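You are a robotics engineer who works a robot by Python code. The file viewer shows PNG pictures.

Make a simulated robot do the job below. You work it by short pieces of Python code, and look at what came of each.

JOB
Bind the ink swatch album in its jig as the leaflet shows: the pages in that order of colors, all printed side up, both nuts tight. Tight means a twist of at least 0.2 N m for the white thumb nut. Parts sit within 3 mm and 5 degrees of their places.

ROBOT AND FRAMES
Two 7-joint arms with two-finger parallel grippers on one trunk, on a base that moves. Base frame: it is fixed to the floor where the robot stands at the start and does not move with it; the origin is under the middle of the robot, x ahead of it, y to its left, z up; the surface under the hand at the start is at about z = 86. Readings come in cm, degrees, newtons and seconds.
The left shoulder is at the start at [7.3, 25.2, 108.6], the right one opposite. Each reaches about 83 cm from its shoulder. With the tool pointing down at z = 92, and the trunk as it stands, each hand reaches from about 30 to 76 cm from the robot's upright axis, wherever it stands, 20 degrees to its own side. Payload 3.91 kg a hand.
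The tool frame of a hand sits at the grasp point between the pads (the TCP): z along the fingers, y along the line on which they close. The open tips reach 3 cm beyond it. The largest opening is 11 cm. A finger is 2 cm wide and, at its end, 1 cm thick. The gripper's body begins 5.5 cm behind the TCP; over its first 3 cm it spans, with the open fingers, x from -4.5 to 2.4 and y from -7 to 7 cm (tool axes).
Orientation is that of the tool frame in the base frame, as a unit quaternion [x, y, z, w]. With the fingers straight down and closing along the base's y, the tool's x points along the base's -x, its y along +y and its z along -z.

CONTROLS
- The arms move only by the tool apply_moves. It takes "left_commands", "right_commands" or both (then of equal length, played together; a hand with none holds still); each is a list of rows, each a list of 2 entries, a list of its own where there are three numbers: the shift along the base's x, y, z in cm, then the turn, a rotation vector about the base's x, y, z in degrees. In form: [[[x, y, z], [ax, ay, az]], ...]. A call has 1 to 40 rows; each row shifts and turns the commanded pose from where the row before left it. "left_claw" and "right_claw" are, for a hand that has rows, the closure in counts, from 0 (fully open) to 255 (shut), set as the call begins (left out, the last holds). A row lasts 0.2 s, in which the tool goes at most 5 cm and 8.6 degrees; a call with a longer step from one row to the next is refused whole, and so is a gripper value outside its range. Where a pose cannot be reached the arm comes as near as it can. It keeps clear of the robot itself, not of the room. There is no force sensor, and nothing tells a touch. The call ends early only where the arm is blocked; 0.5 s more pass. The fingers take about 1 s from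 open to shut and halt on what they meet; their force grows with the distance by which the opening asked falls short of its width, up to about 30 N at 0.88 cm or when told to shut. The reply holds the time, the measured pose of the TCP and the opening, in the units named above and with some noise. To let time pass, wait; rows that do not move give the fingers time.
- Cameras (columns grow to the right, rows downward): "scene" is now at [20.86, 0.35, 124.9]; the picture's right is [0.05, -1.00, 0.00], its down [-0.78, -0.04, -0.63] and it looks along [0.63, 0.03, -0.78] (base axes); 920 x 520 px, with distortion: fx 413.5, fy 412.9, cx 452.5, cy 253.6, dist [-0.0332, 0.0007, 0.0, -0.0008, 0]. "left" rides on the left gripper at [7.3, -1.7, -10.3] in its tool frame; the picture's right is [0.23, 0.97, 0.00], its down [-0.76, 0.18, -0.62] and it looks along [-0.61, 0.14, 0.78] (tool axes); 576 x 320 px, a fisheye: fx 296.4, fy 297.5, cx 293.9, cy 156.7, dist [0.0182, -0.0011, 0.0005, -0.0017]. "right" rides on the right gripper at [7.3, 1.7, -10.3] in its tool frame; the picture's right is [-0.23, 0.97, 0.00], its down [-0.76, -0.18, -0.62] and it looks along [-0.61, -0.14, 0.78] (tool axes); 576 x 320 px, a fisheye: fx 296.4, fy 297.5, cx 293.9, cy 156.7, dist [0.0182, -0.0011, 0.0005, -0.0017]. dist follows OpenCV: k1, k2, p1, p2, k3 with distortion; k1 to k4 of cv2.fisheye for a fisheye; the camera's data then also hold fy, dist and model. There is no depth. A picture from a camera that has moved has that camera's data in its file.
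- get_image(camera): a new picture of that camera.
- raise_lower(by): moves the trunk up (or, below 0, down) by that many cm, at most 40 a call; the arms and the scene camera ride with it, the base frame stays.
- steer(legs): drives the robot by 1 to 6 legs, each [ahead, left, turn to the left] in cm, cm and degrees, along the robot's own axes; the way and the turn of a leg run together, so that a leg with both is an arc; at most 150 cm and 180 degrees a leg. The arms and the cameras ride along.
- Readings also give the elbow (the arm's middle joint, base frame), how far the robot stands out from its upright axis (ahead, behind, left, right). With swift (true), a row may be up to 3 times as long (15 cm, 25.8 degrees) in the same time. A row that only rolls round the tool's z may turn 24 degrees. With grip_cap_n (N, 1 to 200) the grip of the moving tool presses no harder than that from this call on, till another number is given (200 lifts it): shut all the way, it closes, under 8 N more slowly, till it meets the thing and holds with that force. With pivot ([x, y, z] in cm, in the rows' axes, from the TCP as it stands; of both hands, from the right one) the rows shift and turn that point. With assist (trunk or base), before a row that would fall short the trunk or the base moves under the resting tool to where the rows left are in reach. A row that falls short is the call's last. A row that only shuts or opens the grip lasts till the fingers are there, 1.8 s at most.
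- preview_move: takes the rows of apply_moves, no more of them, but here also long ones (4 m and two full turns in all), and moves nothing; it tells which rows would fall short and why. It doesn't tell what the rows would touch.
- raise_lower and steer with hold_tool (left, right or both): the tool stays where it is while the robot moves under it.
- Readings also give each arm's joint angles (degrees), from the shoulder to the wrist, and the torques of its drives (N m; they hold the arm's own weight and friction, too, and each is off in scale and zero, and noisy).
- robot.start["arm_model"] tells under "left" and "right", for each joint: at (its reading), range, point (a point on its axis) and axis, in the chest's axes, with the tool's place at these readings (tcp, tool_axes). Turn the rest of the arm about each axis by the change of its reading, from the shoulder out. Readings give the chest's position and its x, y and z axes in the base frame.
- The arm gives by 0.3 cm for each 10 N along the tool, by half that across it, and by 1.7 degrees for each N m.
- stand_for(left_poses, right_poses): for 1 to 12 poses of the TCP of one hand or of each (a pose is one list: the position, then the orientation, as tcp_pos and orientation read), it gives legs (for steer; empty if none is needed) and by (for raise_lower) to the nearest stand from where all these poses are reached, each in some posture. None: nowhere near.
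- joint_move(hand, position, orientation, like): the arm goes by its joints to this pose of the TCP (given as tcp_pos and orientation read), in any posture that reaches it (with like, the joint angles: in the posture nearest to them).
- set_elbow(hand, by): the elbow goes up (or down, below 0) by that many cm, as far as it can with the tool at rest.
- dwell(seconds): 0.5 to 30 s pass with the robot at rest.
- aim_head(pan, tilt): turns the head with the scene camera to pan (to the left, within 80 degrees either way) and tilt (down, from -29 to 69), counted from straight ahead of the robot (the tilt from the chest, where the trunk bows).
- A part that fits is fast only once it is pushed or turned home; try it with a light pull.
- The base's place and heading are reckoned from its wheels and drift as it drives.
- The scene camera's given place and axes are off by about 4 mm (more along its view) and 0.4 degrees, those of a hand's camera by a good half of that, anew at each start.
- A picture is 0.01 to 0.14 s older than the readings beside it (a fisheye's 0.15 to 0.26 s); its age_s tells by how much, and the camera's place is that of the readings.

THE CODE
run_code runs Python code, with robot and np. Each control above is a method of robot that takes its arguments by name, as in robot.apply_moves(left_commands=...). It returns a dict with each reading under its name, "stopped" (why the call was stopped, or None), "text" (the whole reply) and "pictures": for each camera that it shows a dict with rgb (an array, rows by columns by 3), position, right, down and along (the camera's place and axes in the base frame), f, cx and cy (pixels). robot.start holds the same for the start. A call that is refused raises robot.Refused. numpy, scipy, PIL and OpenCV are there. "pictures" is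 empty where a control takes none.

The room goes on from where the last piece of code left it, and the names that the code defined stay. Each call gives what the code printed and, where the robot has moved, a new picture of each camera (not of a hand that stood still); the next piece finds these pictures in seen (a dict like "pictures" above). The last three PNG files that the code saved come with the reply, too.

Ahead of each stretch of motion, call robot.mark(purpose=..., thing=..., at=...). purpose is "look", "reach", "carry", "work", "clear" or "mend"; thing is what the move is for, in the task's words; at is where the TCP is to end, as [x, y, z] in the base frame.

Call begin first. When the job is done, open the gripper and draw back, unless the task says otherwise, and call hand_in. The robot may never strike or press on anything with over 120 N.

Request:
begin()

```text
The code runs in /workdir/runs/start0.
time_s: 0.0
left_tcp_pos: [46.75, 10.01, 119.87]
left_orientation: [-0.001, 1.0, -0.001, 0.001]
left_gripper_width: 10.98
left_joint angles: [151.4, 22.1, -79.7, 83.0, -62.3, 113.4, -110.6]
left_joint torques: [17.97, 0.68, 7.01, -2.36, 0.11, -0.07, 0.09]
left_elbow: [34.43, 34.83, 125.11]
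right_tcp_pos: [39.19, -18.21, 114.39]
right_orientation: [0.0, 1.0, 0.0, -0.001]
right_gripper_width: 10.99
right_joint angles: [141.2, 40.5, -68.2, 111.5, -60.1, 115.0, -99.0]
right_joint torques: [13.38, -1.34, 6.88, -2.44, 0.18, 0.05, 0.15]
right_elbow: [32.4, -44.72, 119.11]
trunk travel left (down, up): [-35.0, 16.4]
robot x, y, heading: [0.06, -0.02, -0.1]
stands out: [51.5, 30.6, 42.2, 52.0]
chest position: [5.7, -0.01, 109.65]
chest axes: [[0.8595, 0.0, -0.5112], [0.0, 1.0, 0.0], [0.5112, 0.0, 0.8595]]
head pan, tilt: [2.7, 51.0]
at 0 s; pictures: scene, right, left
```

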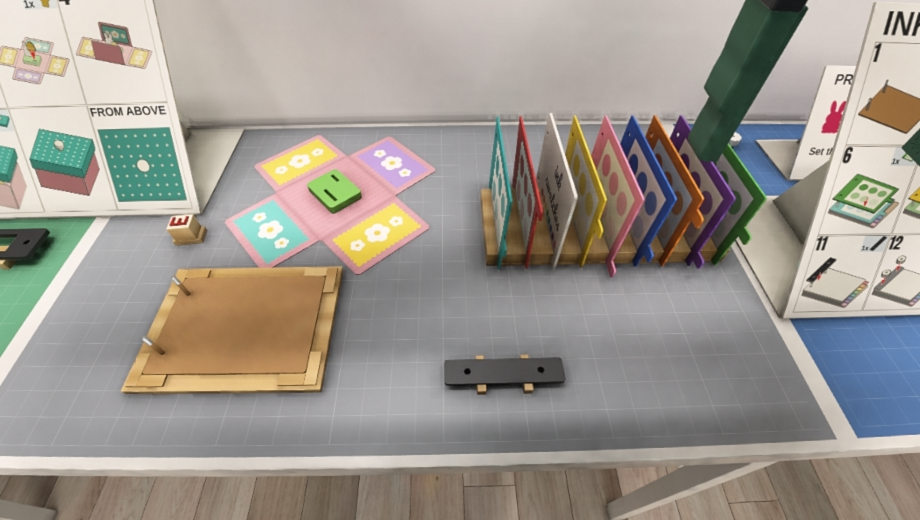

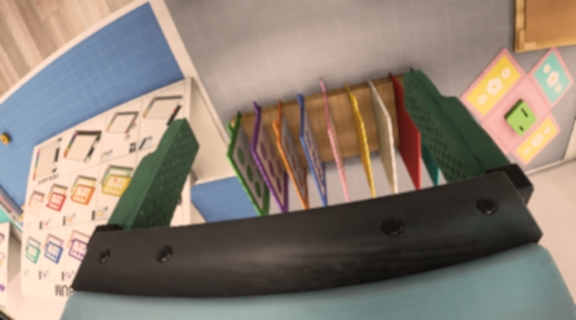

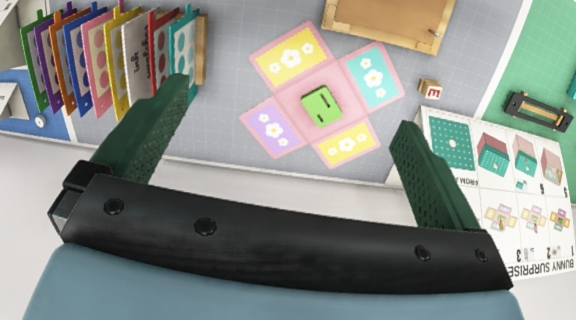

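```python
import json, os
from PIL import Image
print(os.getcwd())
s=robot.start
print(s.keys())
for k,v in s.items():
    if k not in('pictures','text'): print(k,v)
for c,p in s['pictures'].items():
    print(c,{k:v for k,v in p.items() if k!='rgb'}, p['rgb'].shape)
im=Image.fromarray(s['pictures']['scene']['rgb']); im.resize((1840,1040),Image.LANCZOS).save('s0.png')
print([m for m in dir(robot) if not m.startswith('_')])
```

```text
/workdir/runs/start0
dict_keys(['stopped', 'text', 'time_s', 'left_tcp_pos', 'left_orientation', 'left_gripper_width', 'left_joint angles', 'left_joint torques', 'left_elbow', 'right_tcp_pos', 'right_orientation', 'right_gripper_width', 'right_joint angles', 'right_joint torques', 'right_elbow', 'trunk travel left (down, up)', 'robot x, y, heading', 'stands out', 'chest position', 'chest axes', 'head pan, tilt', 'pictures', 'arm_model'])
stopped None
time_s 0.0
left_tcp_pos [46.75, 10.01, 119.87]
left_orientation [-0.001, 1.0, -0.001, 0.001]
left_gripper_width 10.98
left_joint angles [151.4, 22.1, -79.7, 83.0, -62.3, 113.4, -110.6]
left_joint torques [17.97, 0.68, 7.01, -2.36, 0.11, -0.07, 0.09]
left_elbow [34.43, 34.83, 125.11]
right_tcp_pos [39.19, -18.21, 114.39]
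right_orientation [0.0, 1.0, 0.0, -0.001]
right_gripper_width 10.99
right_joint angles [141.2, 40.5, -68.2, 111.5, -60.1, 115.0, -99.0]
right_joint torques [13.38, -1.34, 6.88, -2.44, 0.18, 0.05, 0.15]
right_elbow [32.4, -44.72, 119.11]
trunk travel left (down, up) [-35.0, 16.4]
robot x, y, heading [0.06, -0.02, -0.1]
stands out [51.5, 30.6, 42.2, 52.0]
chest position [5.7, -0.01, 109.65]
chest axes [[0.8595, 0.0, -0.5112], [0.0, 1.0, 0.0], [0.5112, 0.0, 0.8595]]
head pan, tilt [2.7, 51.0]
arm_model {'left': {'at': [151.36, 22.11, -79.71, 82.98, -62.35, 113.35, -110.62], 'range': [[-66.0, 170.0], [-23.0, 147.0], [-147.0, 147.0], [2.0, 144.0], [-164.0, 164.0], [-115.0, 115.0], [-172.0, 172.0]], 'point': [[2.0, 18.2, 0.0], [2.0, 25.2, 0.0], [6.43, 28.96, 8.12], [16.84, 34.99, 28.29], [18.89, 28.01, 35.55], [20.45, 10.07, 46.14], [23.27, 10.06, 41.41]], 'axis': [[0.0, -1.0, 0.0], [-0.8777, 0.0, 0.4792], [-0.444, -0.3764, -0.8131], [0.8958, -0.1655, -0.4125], [-0.0748, 0.8587, -0.5069], [0.8039, 0.3527, 0.479], [-0.5121, 0.0009, 0.8589]], 'slides': [False, False, False, False, False, False, False], 'tcp': [30.18, 10.05, 29.82], 'tool_axes': [[-0.8589, -0.0005, -0.5121], [0.0, 1.0, -0.001], [0.5121, -0.0009, -0.8589]]}, 'right': {'at': [141.19, 40.46, -68.18, 111.54, -60.05, 114.96, -99.04], 'range': [[-66.0, 170.0], [-23.0, 147.0], [-147.0, 147.0], [2.0, 144.0], [-164.0, 164.0], [-115.0, 115.0], [-172.0, 172.0]], 'point': [[2.0, -18.2, 0.0], [2.0, -25.2, 0.0], [6.76, -31.68, 5.92], [18.13, -44.68, 21.84], [18.64, -36.91, 28.55], [16.69, -18.21, 37.65], [19.51, -18.21, 32.92]], 'axis': [[0.0, -1.0, 0.0], [0.7793, 0.0, -0.6267], [0.4768, -0.6489, 0.5929], [-0.8746, -0.2828, 0.3939], [-0.0933, 0.8953, 0.4356], [-0.8489, 0.1571, -0.5047], [0.5111, 0.0002, -0.8595]], 'slides': [False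, False, False, False, False, False, False], 'tcp': [26.4, -18.2, 21.32], 'tool_axes': [[-0.8595, 0.0001, -0.5111], [0.0, 1.0, 0.0002], [0.5111, 0.0002, -0.8595]]}}
scene {'position': array([ 20.86,   0.35, 124.9 ]), 'right': array([ 0.0464, -0.9989,  0.    ]), 'down': array([-0.7767, -0.036 , -0.6288]), 'along': array([ 0.6281,  0.0291, -0.7776]), 'f': 413.5, 'cx': 452.5, 'cy': 253.6, 'fy': 412.9, 'dist': array([-0.0332,  0.0007,  0.    , -0.0008,  0.    ]), 'model': 'radial', 'age_s': 0.123} (520, 920, 3)
right {'position': array([ 31.8 , -16.46, 124.75]), 'right': array([2.266e-01, 9.740e-01, 3.000e-04]), 'down': array([ 0.7614, -0.1774,  0.6235]), 'along': array([ 0.6073, -0.1411, -0.7818]), 'f': 296.4, 'cx': 293.9, 'cy': 156.7, 'fy': 297.5, 'dist': array([ 0.0182, -0.0011,  0.0005, -0.0017]), 'model': 'fisheye', 'age_s': 0.228} (320, 576, 3)
left {'position': array([ 39.64,   8.41, 129.92]), 'right': array([-0.2274,  0.9738, -0.0022]), 'down': array([0.7611, 0.1792, 0.6234]), 'along': array([ 0.6075,  0.1401, -0.7819]), 'f': 296.4, 'cx': 293.9, 'cy': 156.7, 'fy': 297.5, 'dist': array([ 0.0182, -0.0011,  0.0005, -0.0017]), 'model': 'fisheye', 'age_s': 0.227} (320, 576, 3)
['Refused', 'start']
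at 0 s; pictures: s0.png
```

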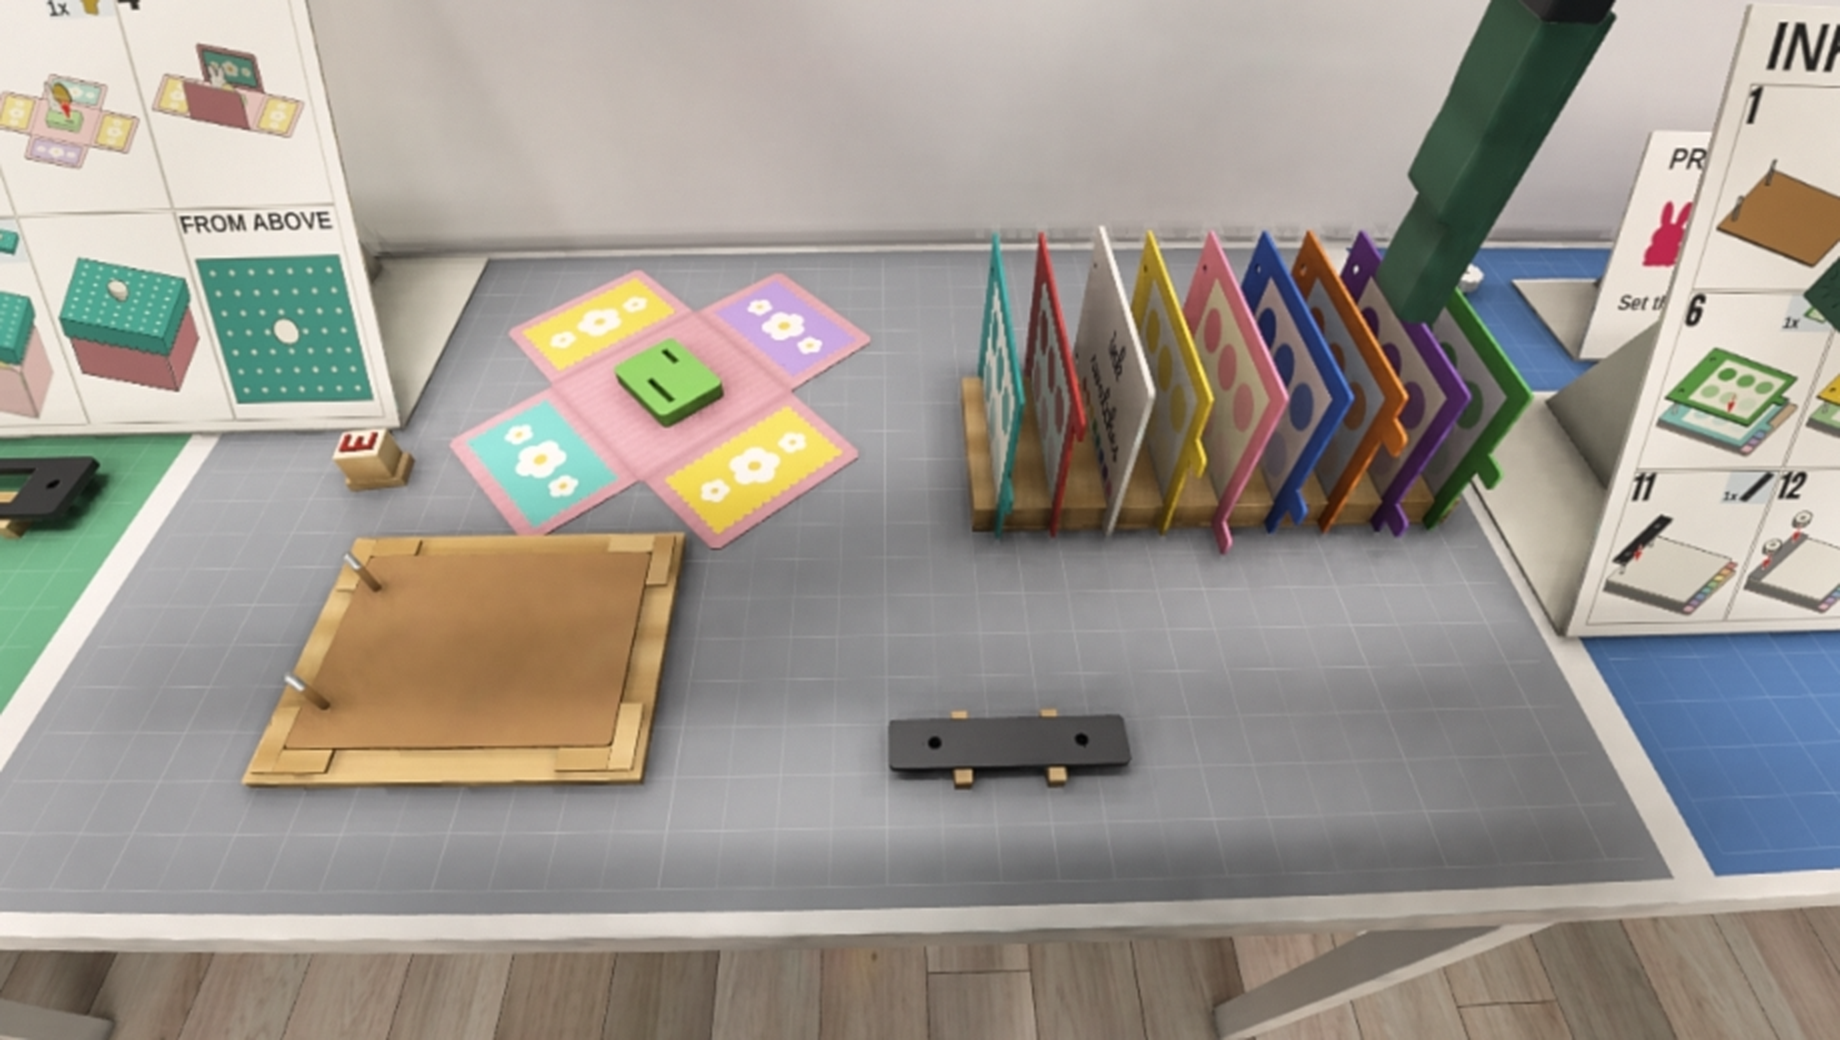

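```python
P0=robot.start['pictures']
robot.mark(purpose="look", thing="leaflet", at=[39.19,-18.21,114.39])
r=robot.aim_head(pan=-45,tilt=35)
print(r['text'])
p=robot.get_image(camera='scene')
print(p.keys())
P1=p['pictures']['scene']
Image.fromarray(P1['rgb']).resize((1840,1040),Image.LANCZOS).save('s1.png')
```

```text
time_s: 1.6
left_tcp_pos: [46.75, 10.01, 119.87]
left_orientation: [-0.001, 1.0, -0.001, 0.001]
left_gripper_width: 10.98
left_joint angles: [151.4, 22.1, -79.7, 83.0, -62.3, 113.3, -110.6]
left_joint torques: [17.81, 0.63, 7.05, -2.33, 0.11, -0.08, 0.07]
left_elbow: [34.43, 34.83, 125.11]
right_tcp_pos: [39.19, -18.21, 114.39]
right_orientation: [0.0, 1.0, 0.0, -0.001]
right_gripper_width: 10.99
right_joint angles: [141.2, 40.5, -68.2, 111.5, -60.1, 115.0, -99.0]
right_joint torques: [12.61, -1.22, 6.54, -1.93, 0.18, 0.04, 0.17]
right_elbow: [32.4, -44.72, 119.11]
trunk travel left (down, up): [-35.0, 16.4]
robot x, y, heading: [0.06, -0.02, -0.1]
stands out: [51.5, 30.6, 42.2, 52.0]
chest position: [5.7, -0.01, 109.65]
chest axes: [[0.8595, 0.0, -0.5112], [0.0, 1.0, 0.0], [0.5112, 0.0, 0.8595]]
head pan, tilt: [-44.9, 35.1]
dict_keys(['stopped', 'text', 'taken', 'pictures'])
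at 2 s; pictures: scene, s1.png
```

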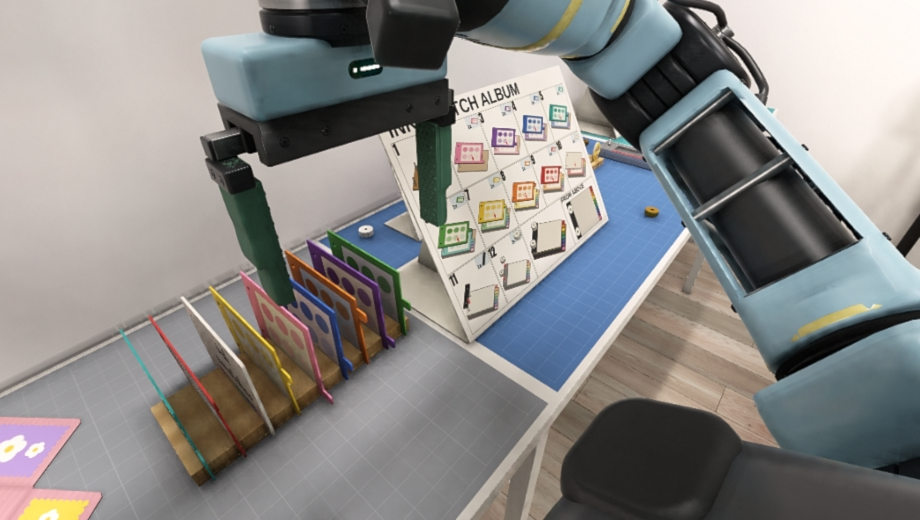

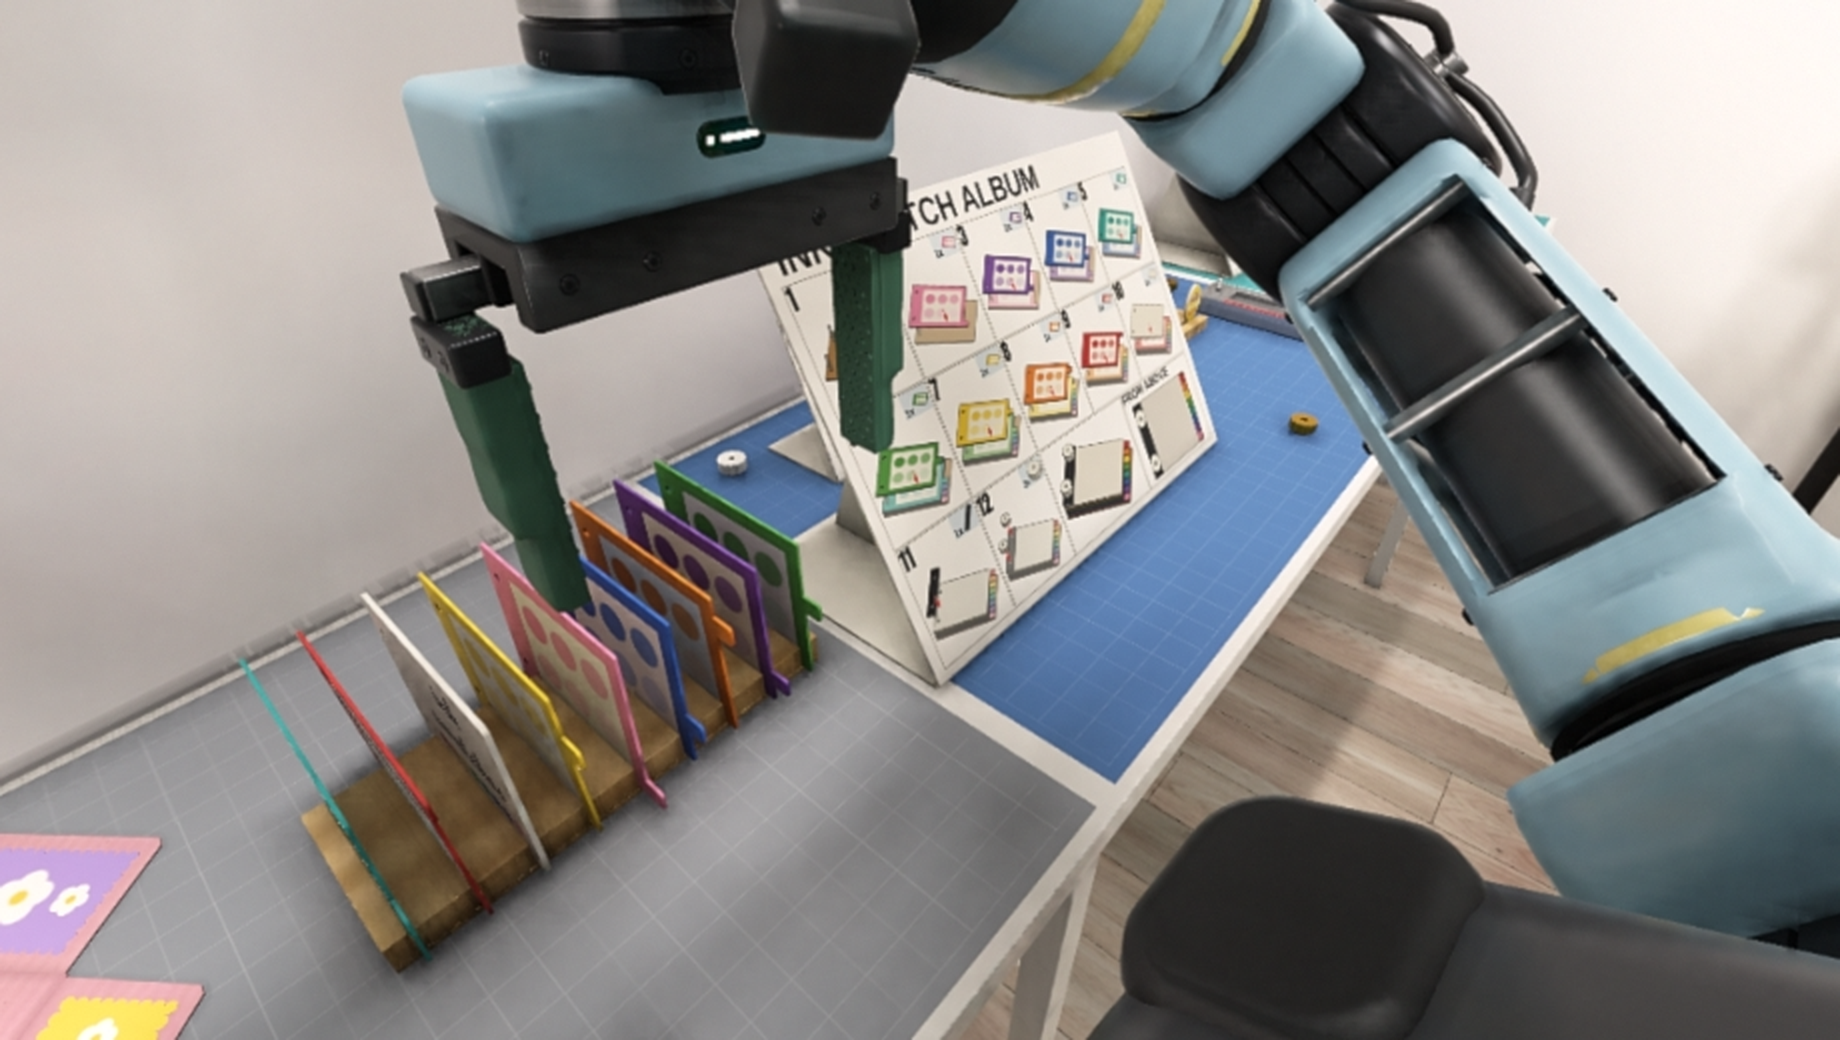

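```python
import cv2
def avgpic(cam,n=6):
    ps=[robot.get_image(camera=cam)['pictures'][cam] for _ in range(n)]
    q=dict(ps[-1]); q['rgb']=np.mean([p['rgb'].astype(float) for p in ps],0).round().astype(np.uint8)
    return q
def crop(p,box,sc,name):
    im=Image.fromarray(p['rgb'] if isinstance(p,dict) else p).crop(box)
    im=im.resize((int(im.width*sc),int(im.height*sc)),Image.BICUBIC); im.save(name)
P1=avgpic('scene')
crop(P1,(380,60,680,350),5,'a.png')
src=np.float32([[378,131],[558,65],[608,220],[470,342]]); dst=np.float32([[0,0],[1500,0],[1500,1050],[0,1050]])
H=cv2.getPerspectiveTransform(src,dst)
Image.fromarray(cv2.warpPerspective(P1['rgb'],H,(1500,1050),flags=cv2.INTER_CUBIC)).save('b.png')
crop(P0['right'],(0,60,260,320),4,'c.png')
```

```text
at 2 s; pictures: a.png, b.png, c.png
```

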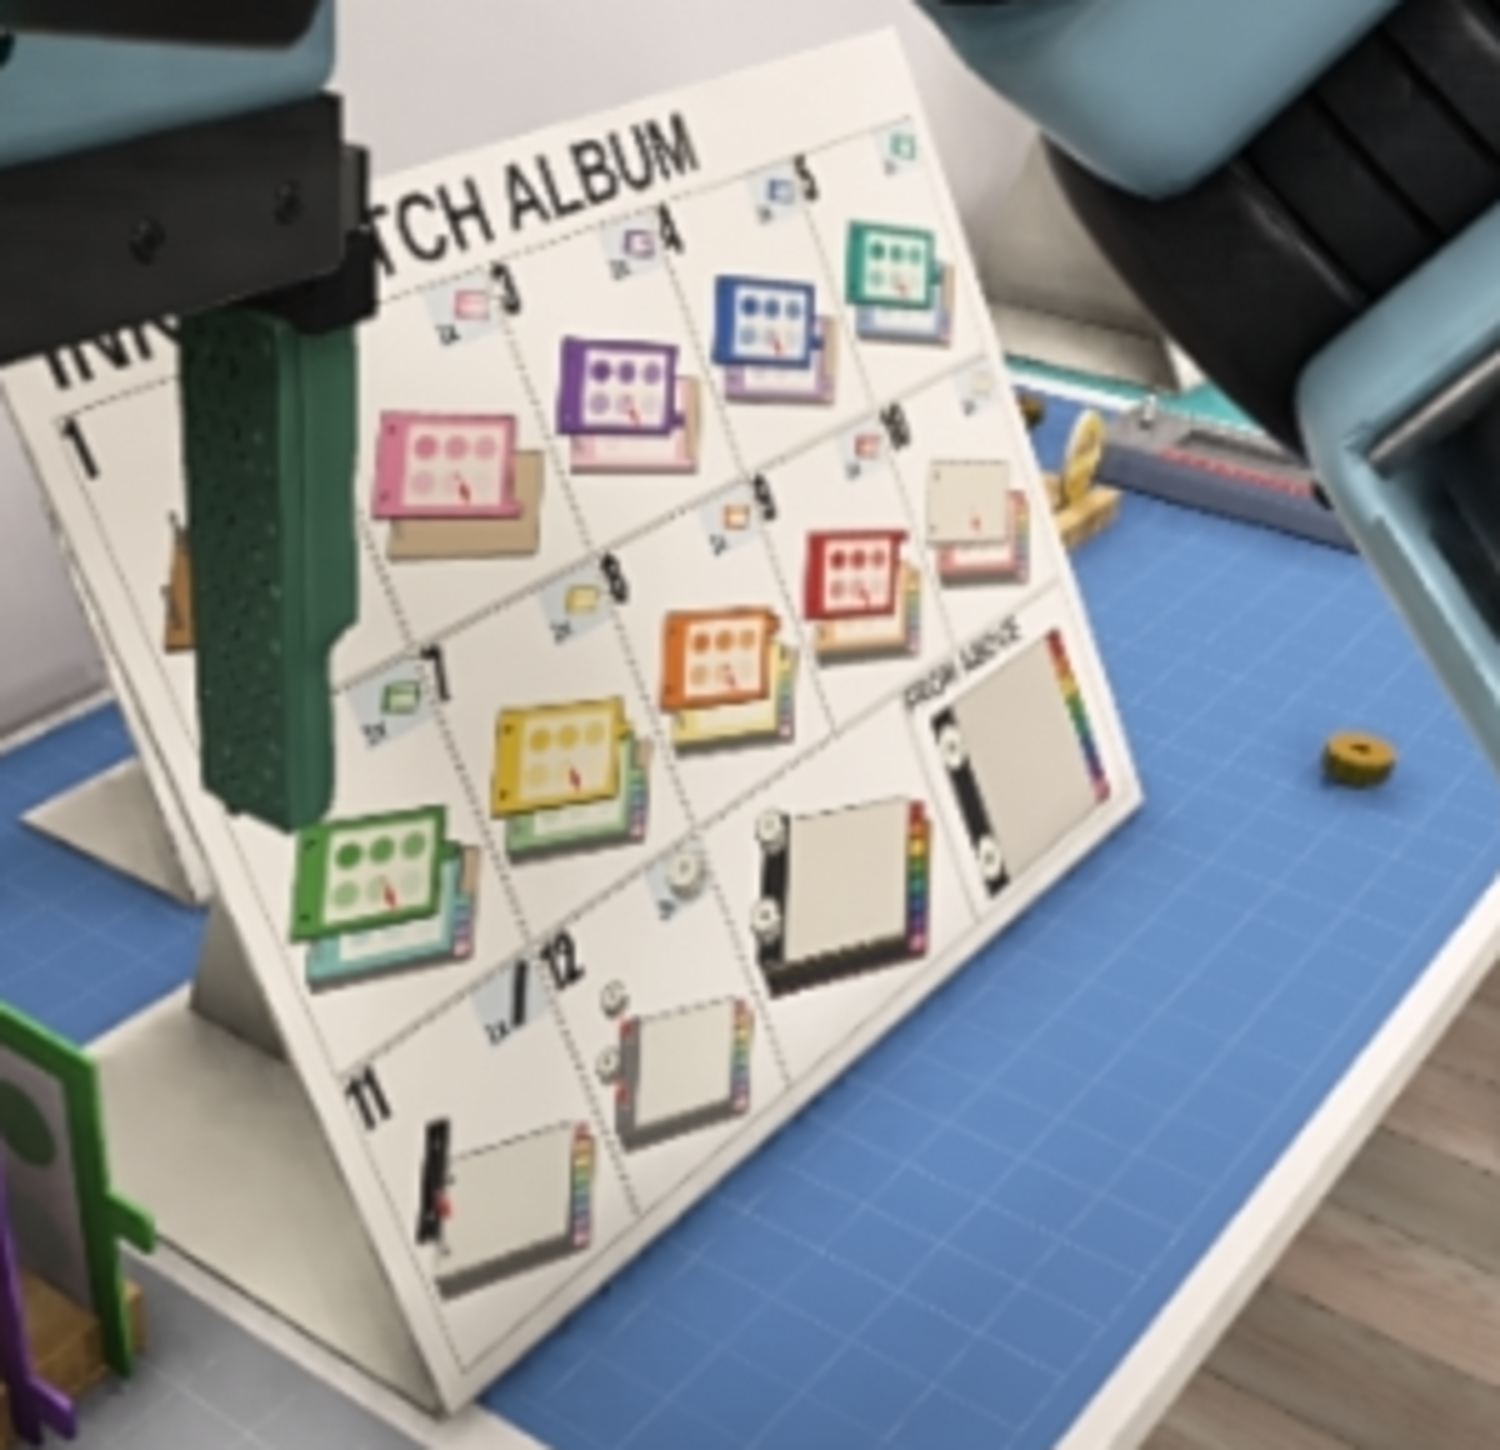

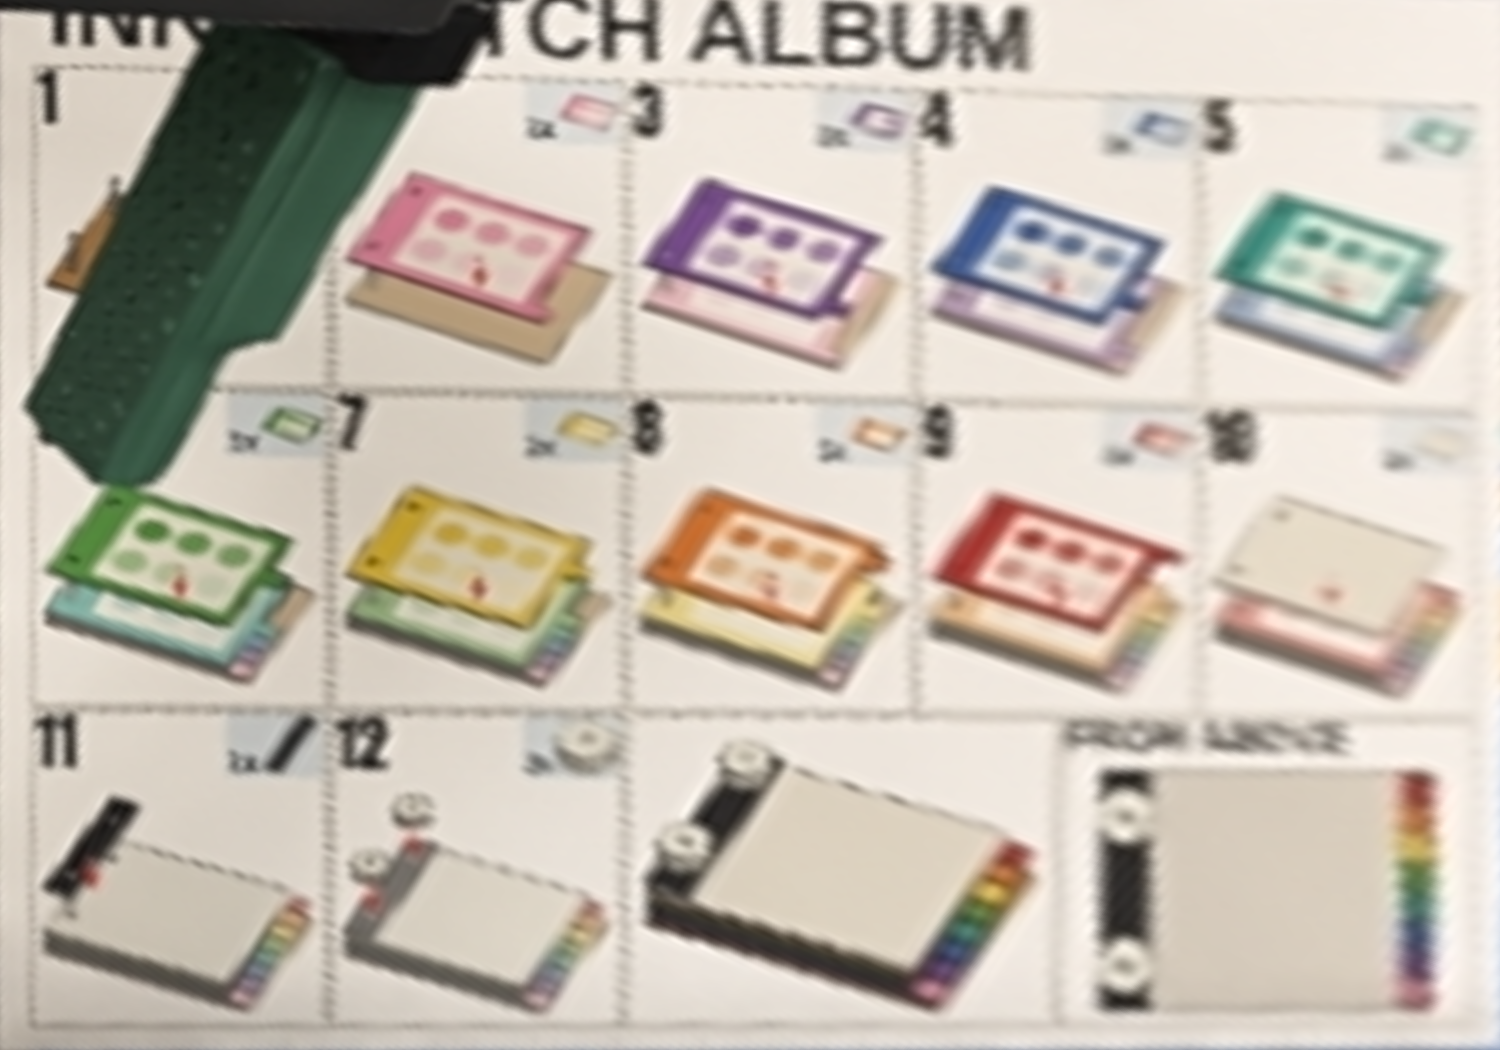

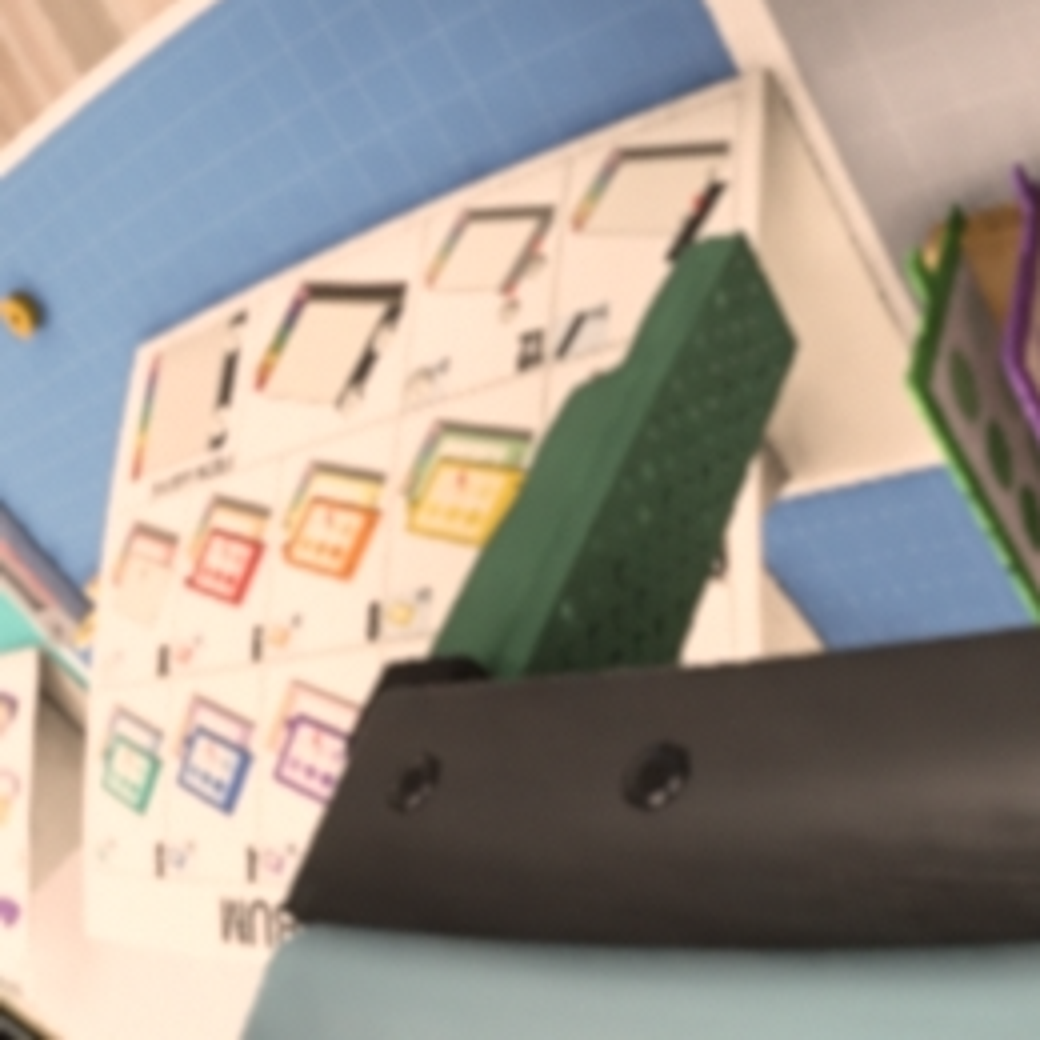

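```python
robot.mark(purpose="look", thing="second white thumb nut", at=[39.19,-18.21,114.39])
r=robot.aim_head(pan=45,tilt=38)
P2=avgpic('scene')
crop(P2,(0,0,920,520),2,'a.png')
crop(P0['left'],(0,0,576,320),3,'b.png')
crop(P0['right'],(0,0,576,320),3,'c.png')
```

```text
at 4 s; pictures: scene, a.png, b.png, c.png
```

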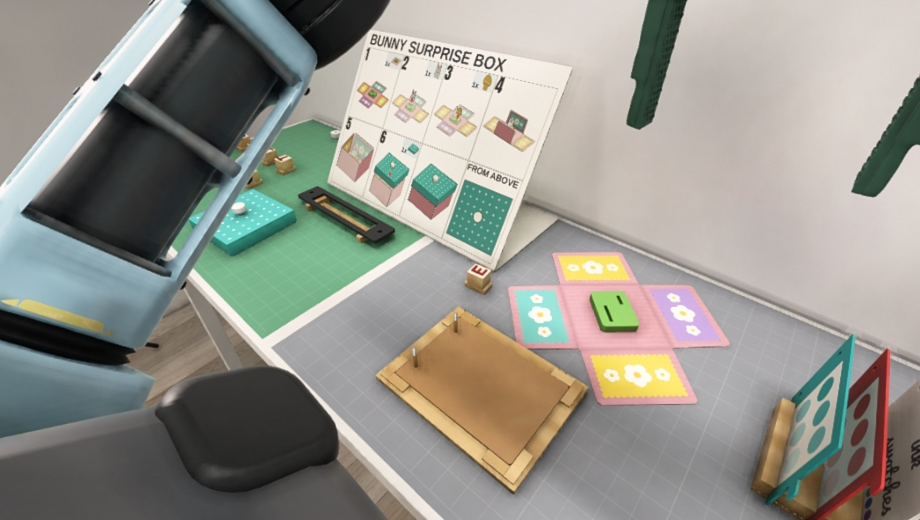

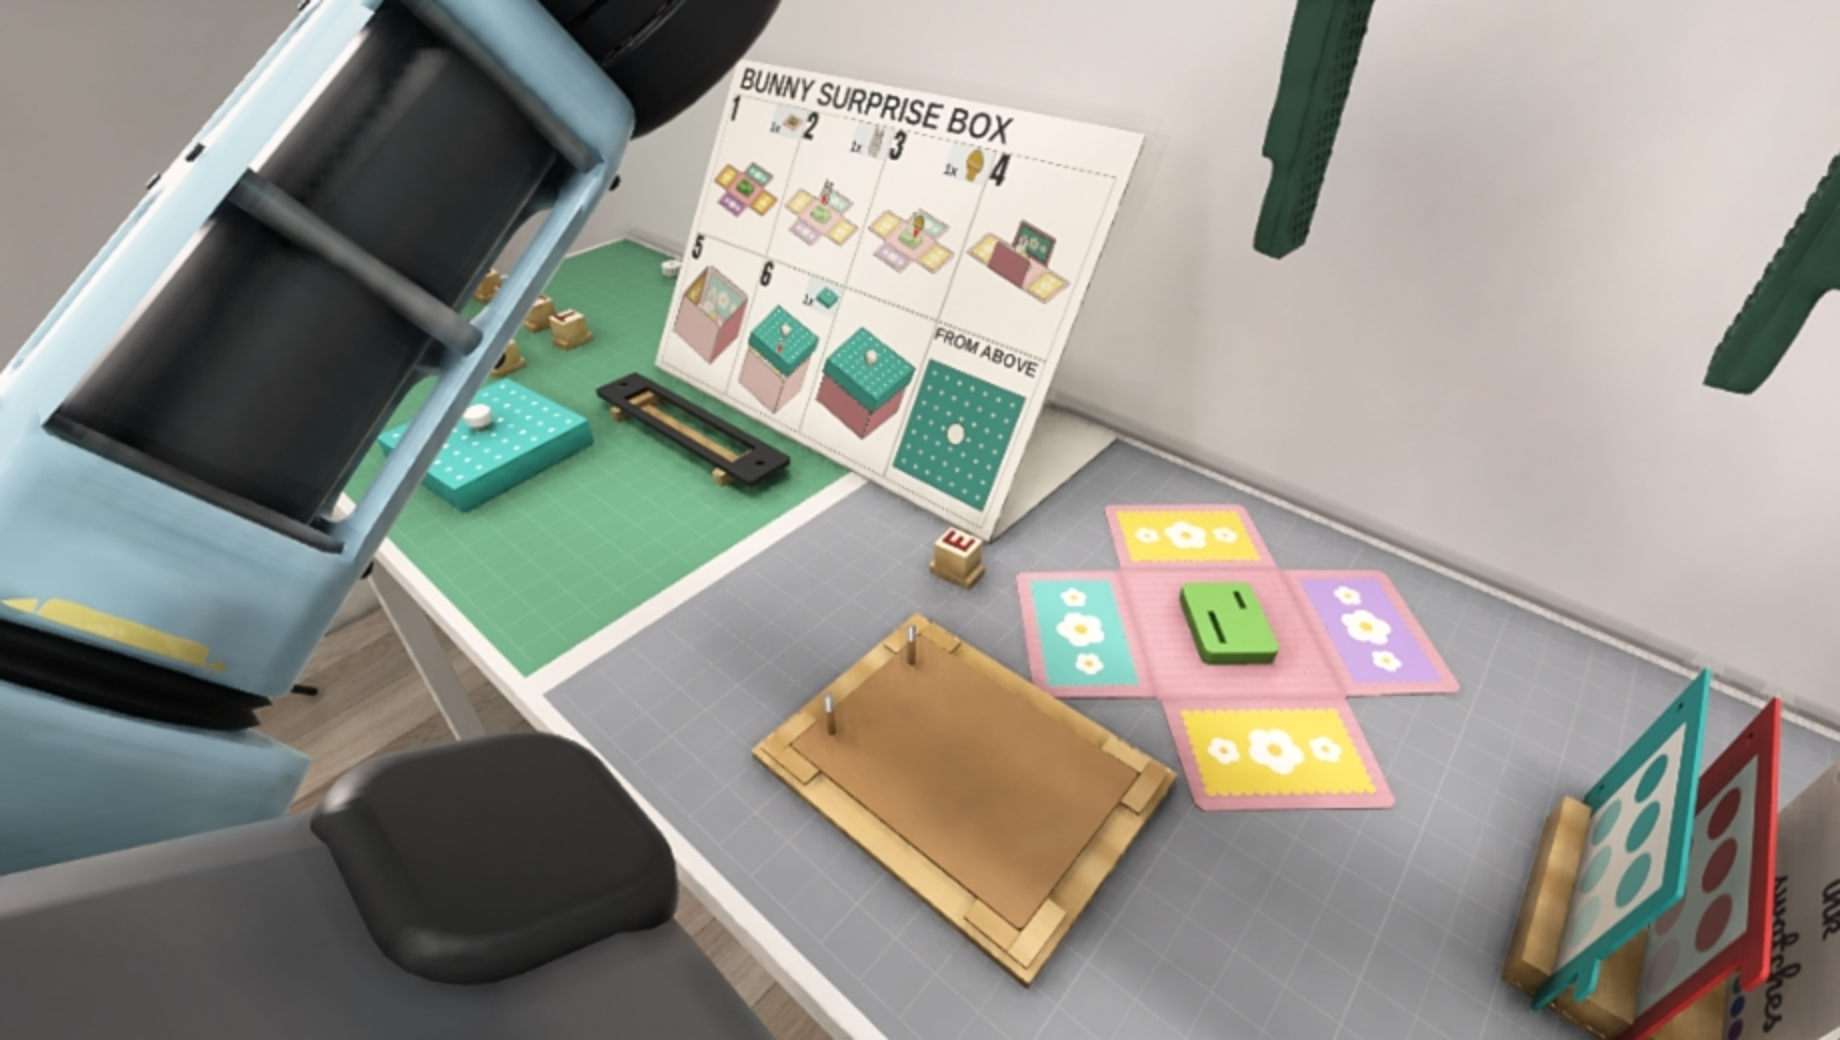

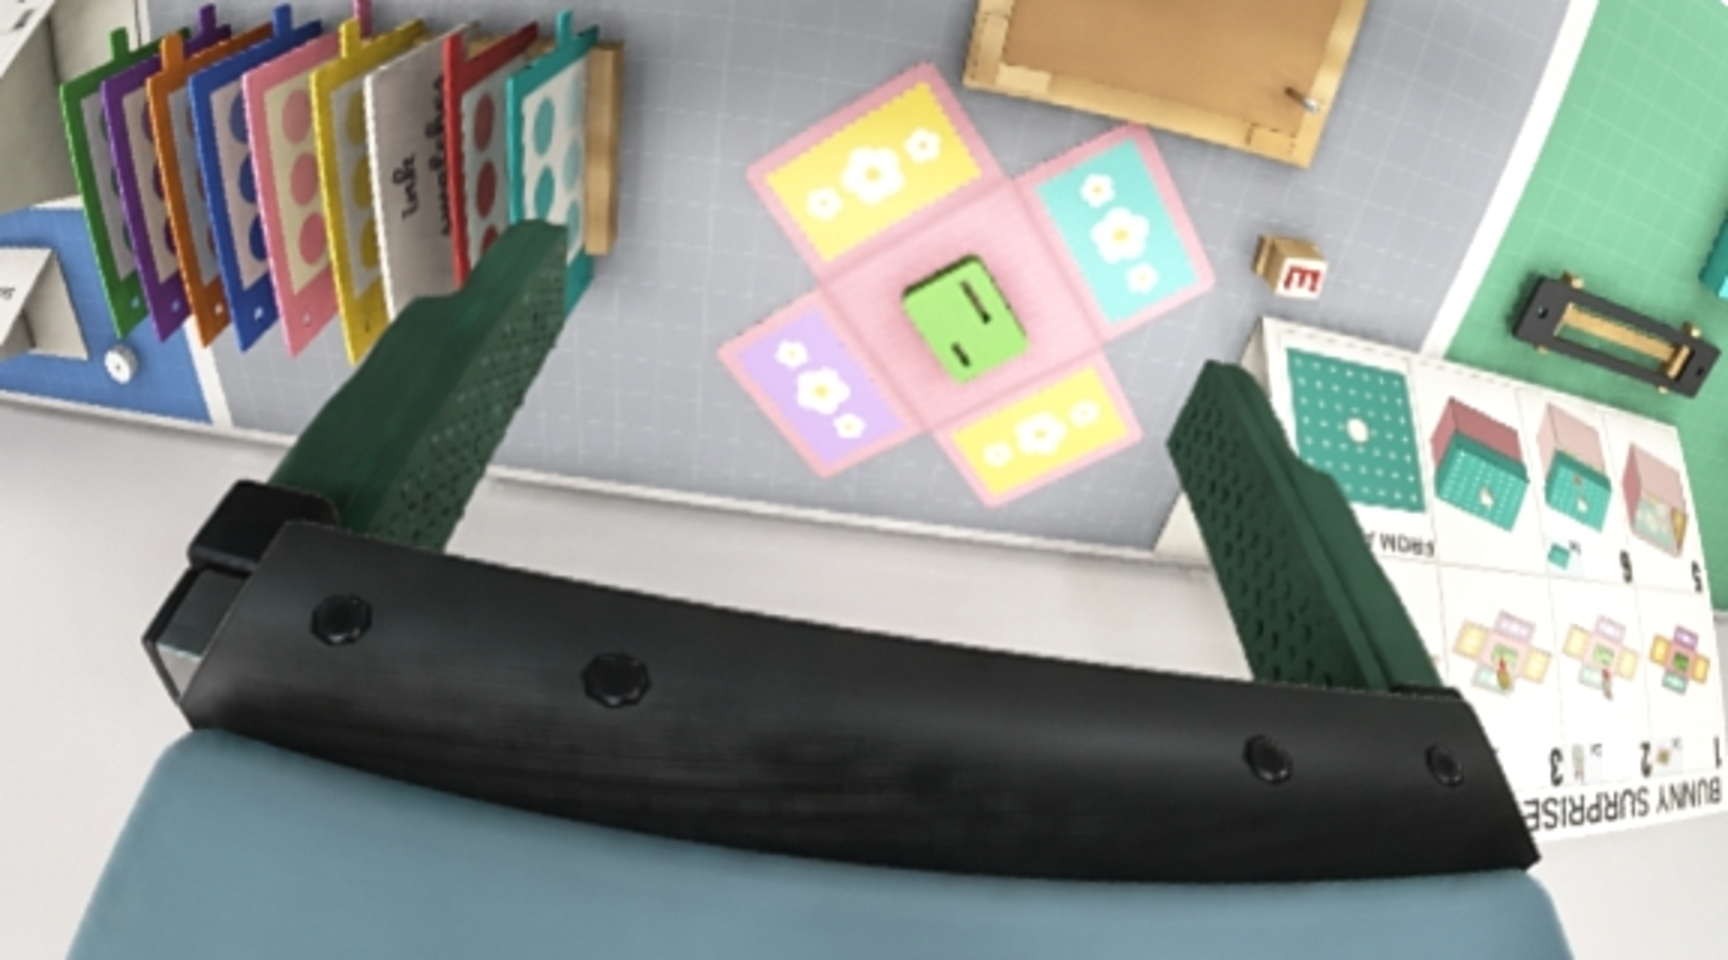

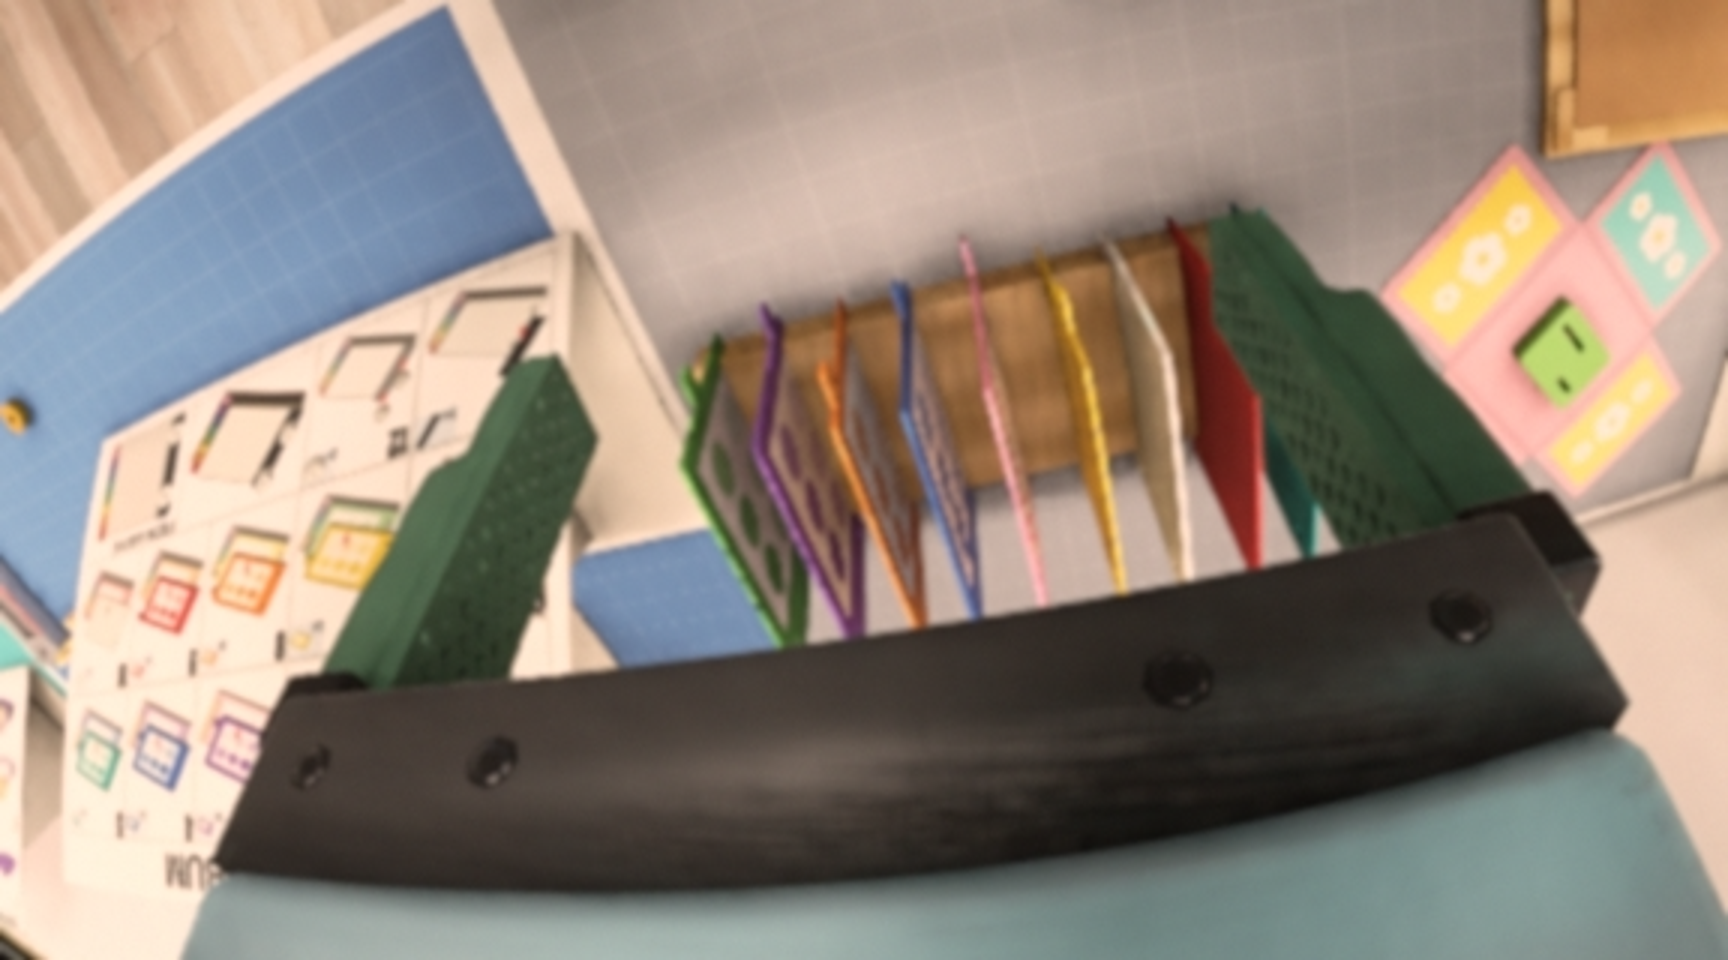

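```python
from scipy.spatial.transform import Rotation as R
from scipy.optimize import least_squares
def Kd(p): return np.array([[p['f'],0,p['cx']],[0,p['fy'],p['cy']],[0,0,1.]]), np.array(p['dist'],float)
def camR(p):
    M=np.array([p['right'],p['down'],p['along']]).T
    u,_,vt=np.linalg.svd(M); return u@vt
def ray(p,uv):
    K,D=Kd(p); uv=np.array(uv,float).reshape(-1,1,2)
    if p['model']=='fisheye': n=cv2.fisheye.undistortPoints(uv,K,D)
    else: n=cv2.undistortPoints(uv,K,D)
    n=n.reshape(-1,2); d=np.c_[n,np.ones(len(n))]@camR(p).T
    return d/np.linalg.norm(d,axis=1,keepdims=True)
def onz(p,uv,z):
    d=ray(p,uv); o=np.array(p['position']); t=(z-o[2])/d[:,2]
    return (o+d*t[:,None]).squeeze()
def onplane(p,uv,p0,n):
    d=ray(p,uv); o=np.array(p['position']); t=((np.array(p0)-o)@n)/(d@n)
    return (o+d*t[:,None]).squeeze()
def proj(p,X):
    K,D=Kd(p); X=np.array(X,float).reshape(-1,3); c=(X-p['position'])@camR(p)
    if p['model']=='fisheye':
        r=np.hypot(c[:,0],c[:,1]); th=np.arctan2(r,c[:,2]); td=th*(1+D[0]*th**2+D[1]*th**4+D[2]*th**6+D[3]*th**8)
        s=td/np.maximum(r,1e-9); return np.c_[K[0,0]*c[:,0]*s+K[0,2],K[1,1]*c[:,1]*s+K[1,2]].squeeze()
    return cv2.projectPoints(c,np.zeros(3),np.zeros(3),K,D)[0].reshape(-1,2).squeeze()
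def tri(obs):
    A=np.zeros((3,3));b=np.zeros(3)
    for p,uv in obs:
        d=ray(p,uv)[0]; M=np.eye(3)-np.outer(d,d); A+=M; b+=M@p['position']
    X=np.linalg.solve(A,b)
    return X,[np.round(proj(p,X)-uv,1) for p,uv in obs]
np.set_printoptions(precision=2,suppress=True,linewidth=150)
print(onz(P2,[335,134],87),onz(P2,[170,253],87),onz(P1,[366,230],87),onz(P1,[651,211],87))
print(tri([(P1,[366,229]),(P0['left'],[40,122])]))
for uv in [(123,391),(321,390),(342,267),(178,269),(445,359),(565,382),(487,265),(481,190),(497,116),(510,203),(767,198),(0,457),(919,441),(243,130)]:
    print(uv,onz(P0['scene'],uv,86.0))
crop(P2,(140,100,400,300),6,'a.png')
crop(P1,(330,200,400,260),12,'b.png')
```

```text
[68.97 97.34 87.  ] [23.74 73.97 87.  ] [ 76.68 -40.82  87.  ] [ 42.45 -85.46  87.  ]
(array([ 76.49, -40.63,  87.08]), [array([-0.3,  1.4]), array([-0.9,  0.7])])
(123, 391) [33.62 32.97 86.  ]
(321, 390) [34.86 13.63 86.  ]
(342, 267) [49.64 14.75 86.  ]
(178, 269) [48.41 34.32 86.  ]
(445, 359) [38.63  1.93 86.  ]
(565, 382) [36.74 -9.86 86.  ]
(487, 265) [50.74 -2.35 86.  ]
(481, 190) [63.79 -1.61 86.  ]
(497, 116) [82.12 -4.24 86.  ]
(510, 203) [61.4  -5.51 86.  ]
(767, 198) [ 64.27 -41.48  86.  ]
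(0, 457) [26.94 41.21 86.  ]
(919, 441) [ 32.05 -42.25  86.  ]
(243, 130) [76.46 36.87 86.  ]
at 4 s; pictures: a.png, b.png
```

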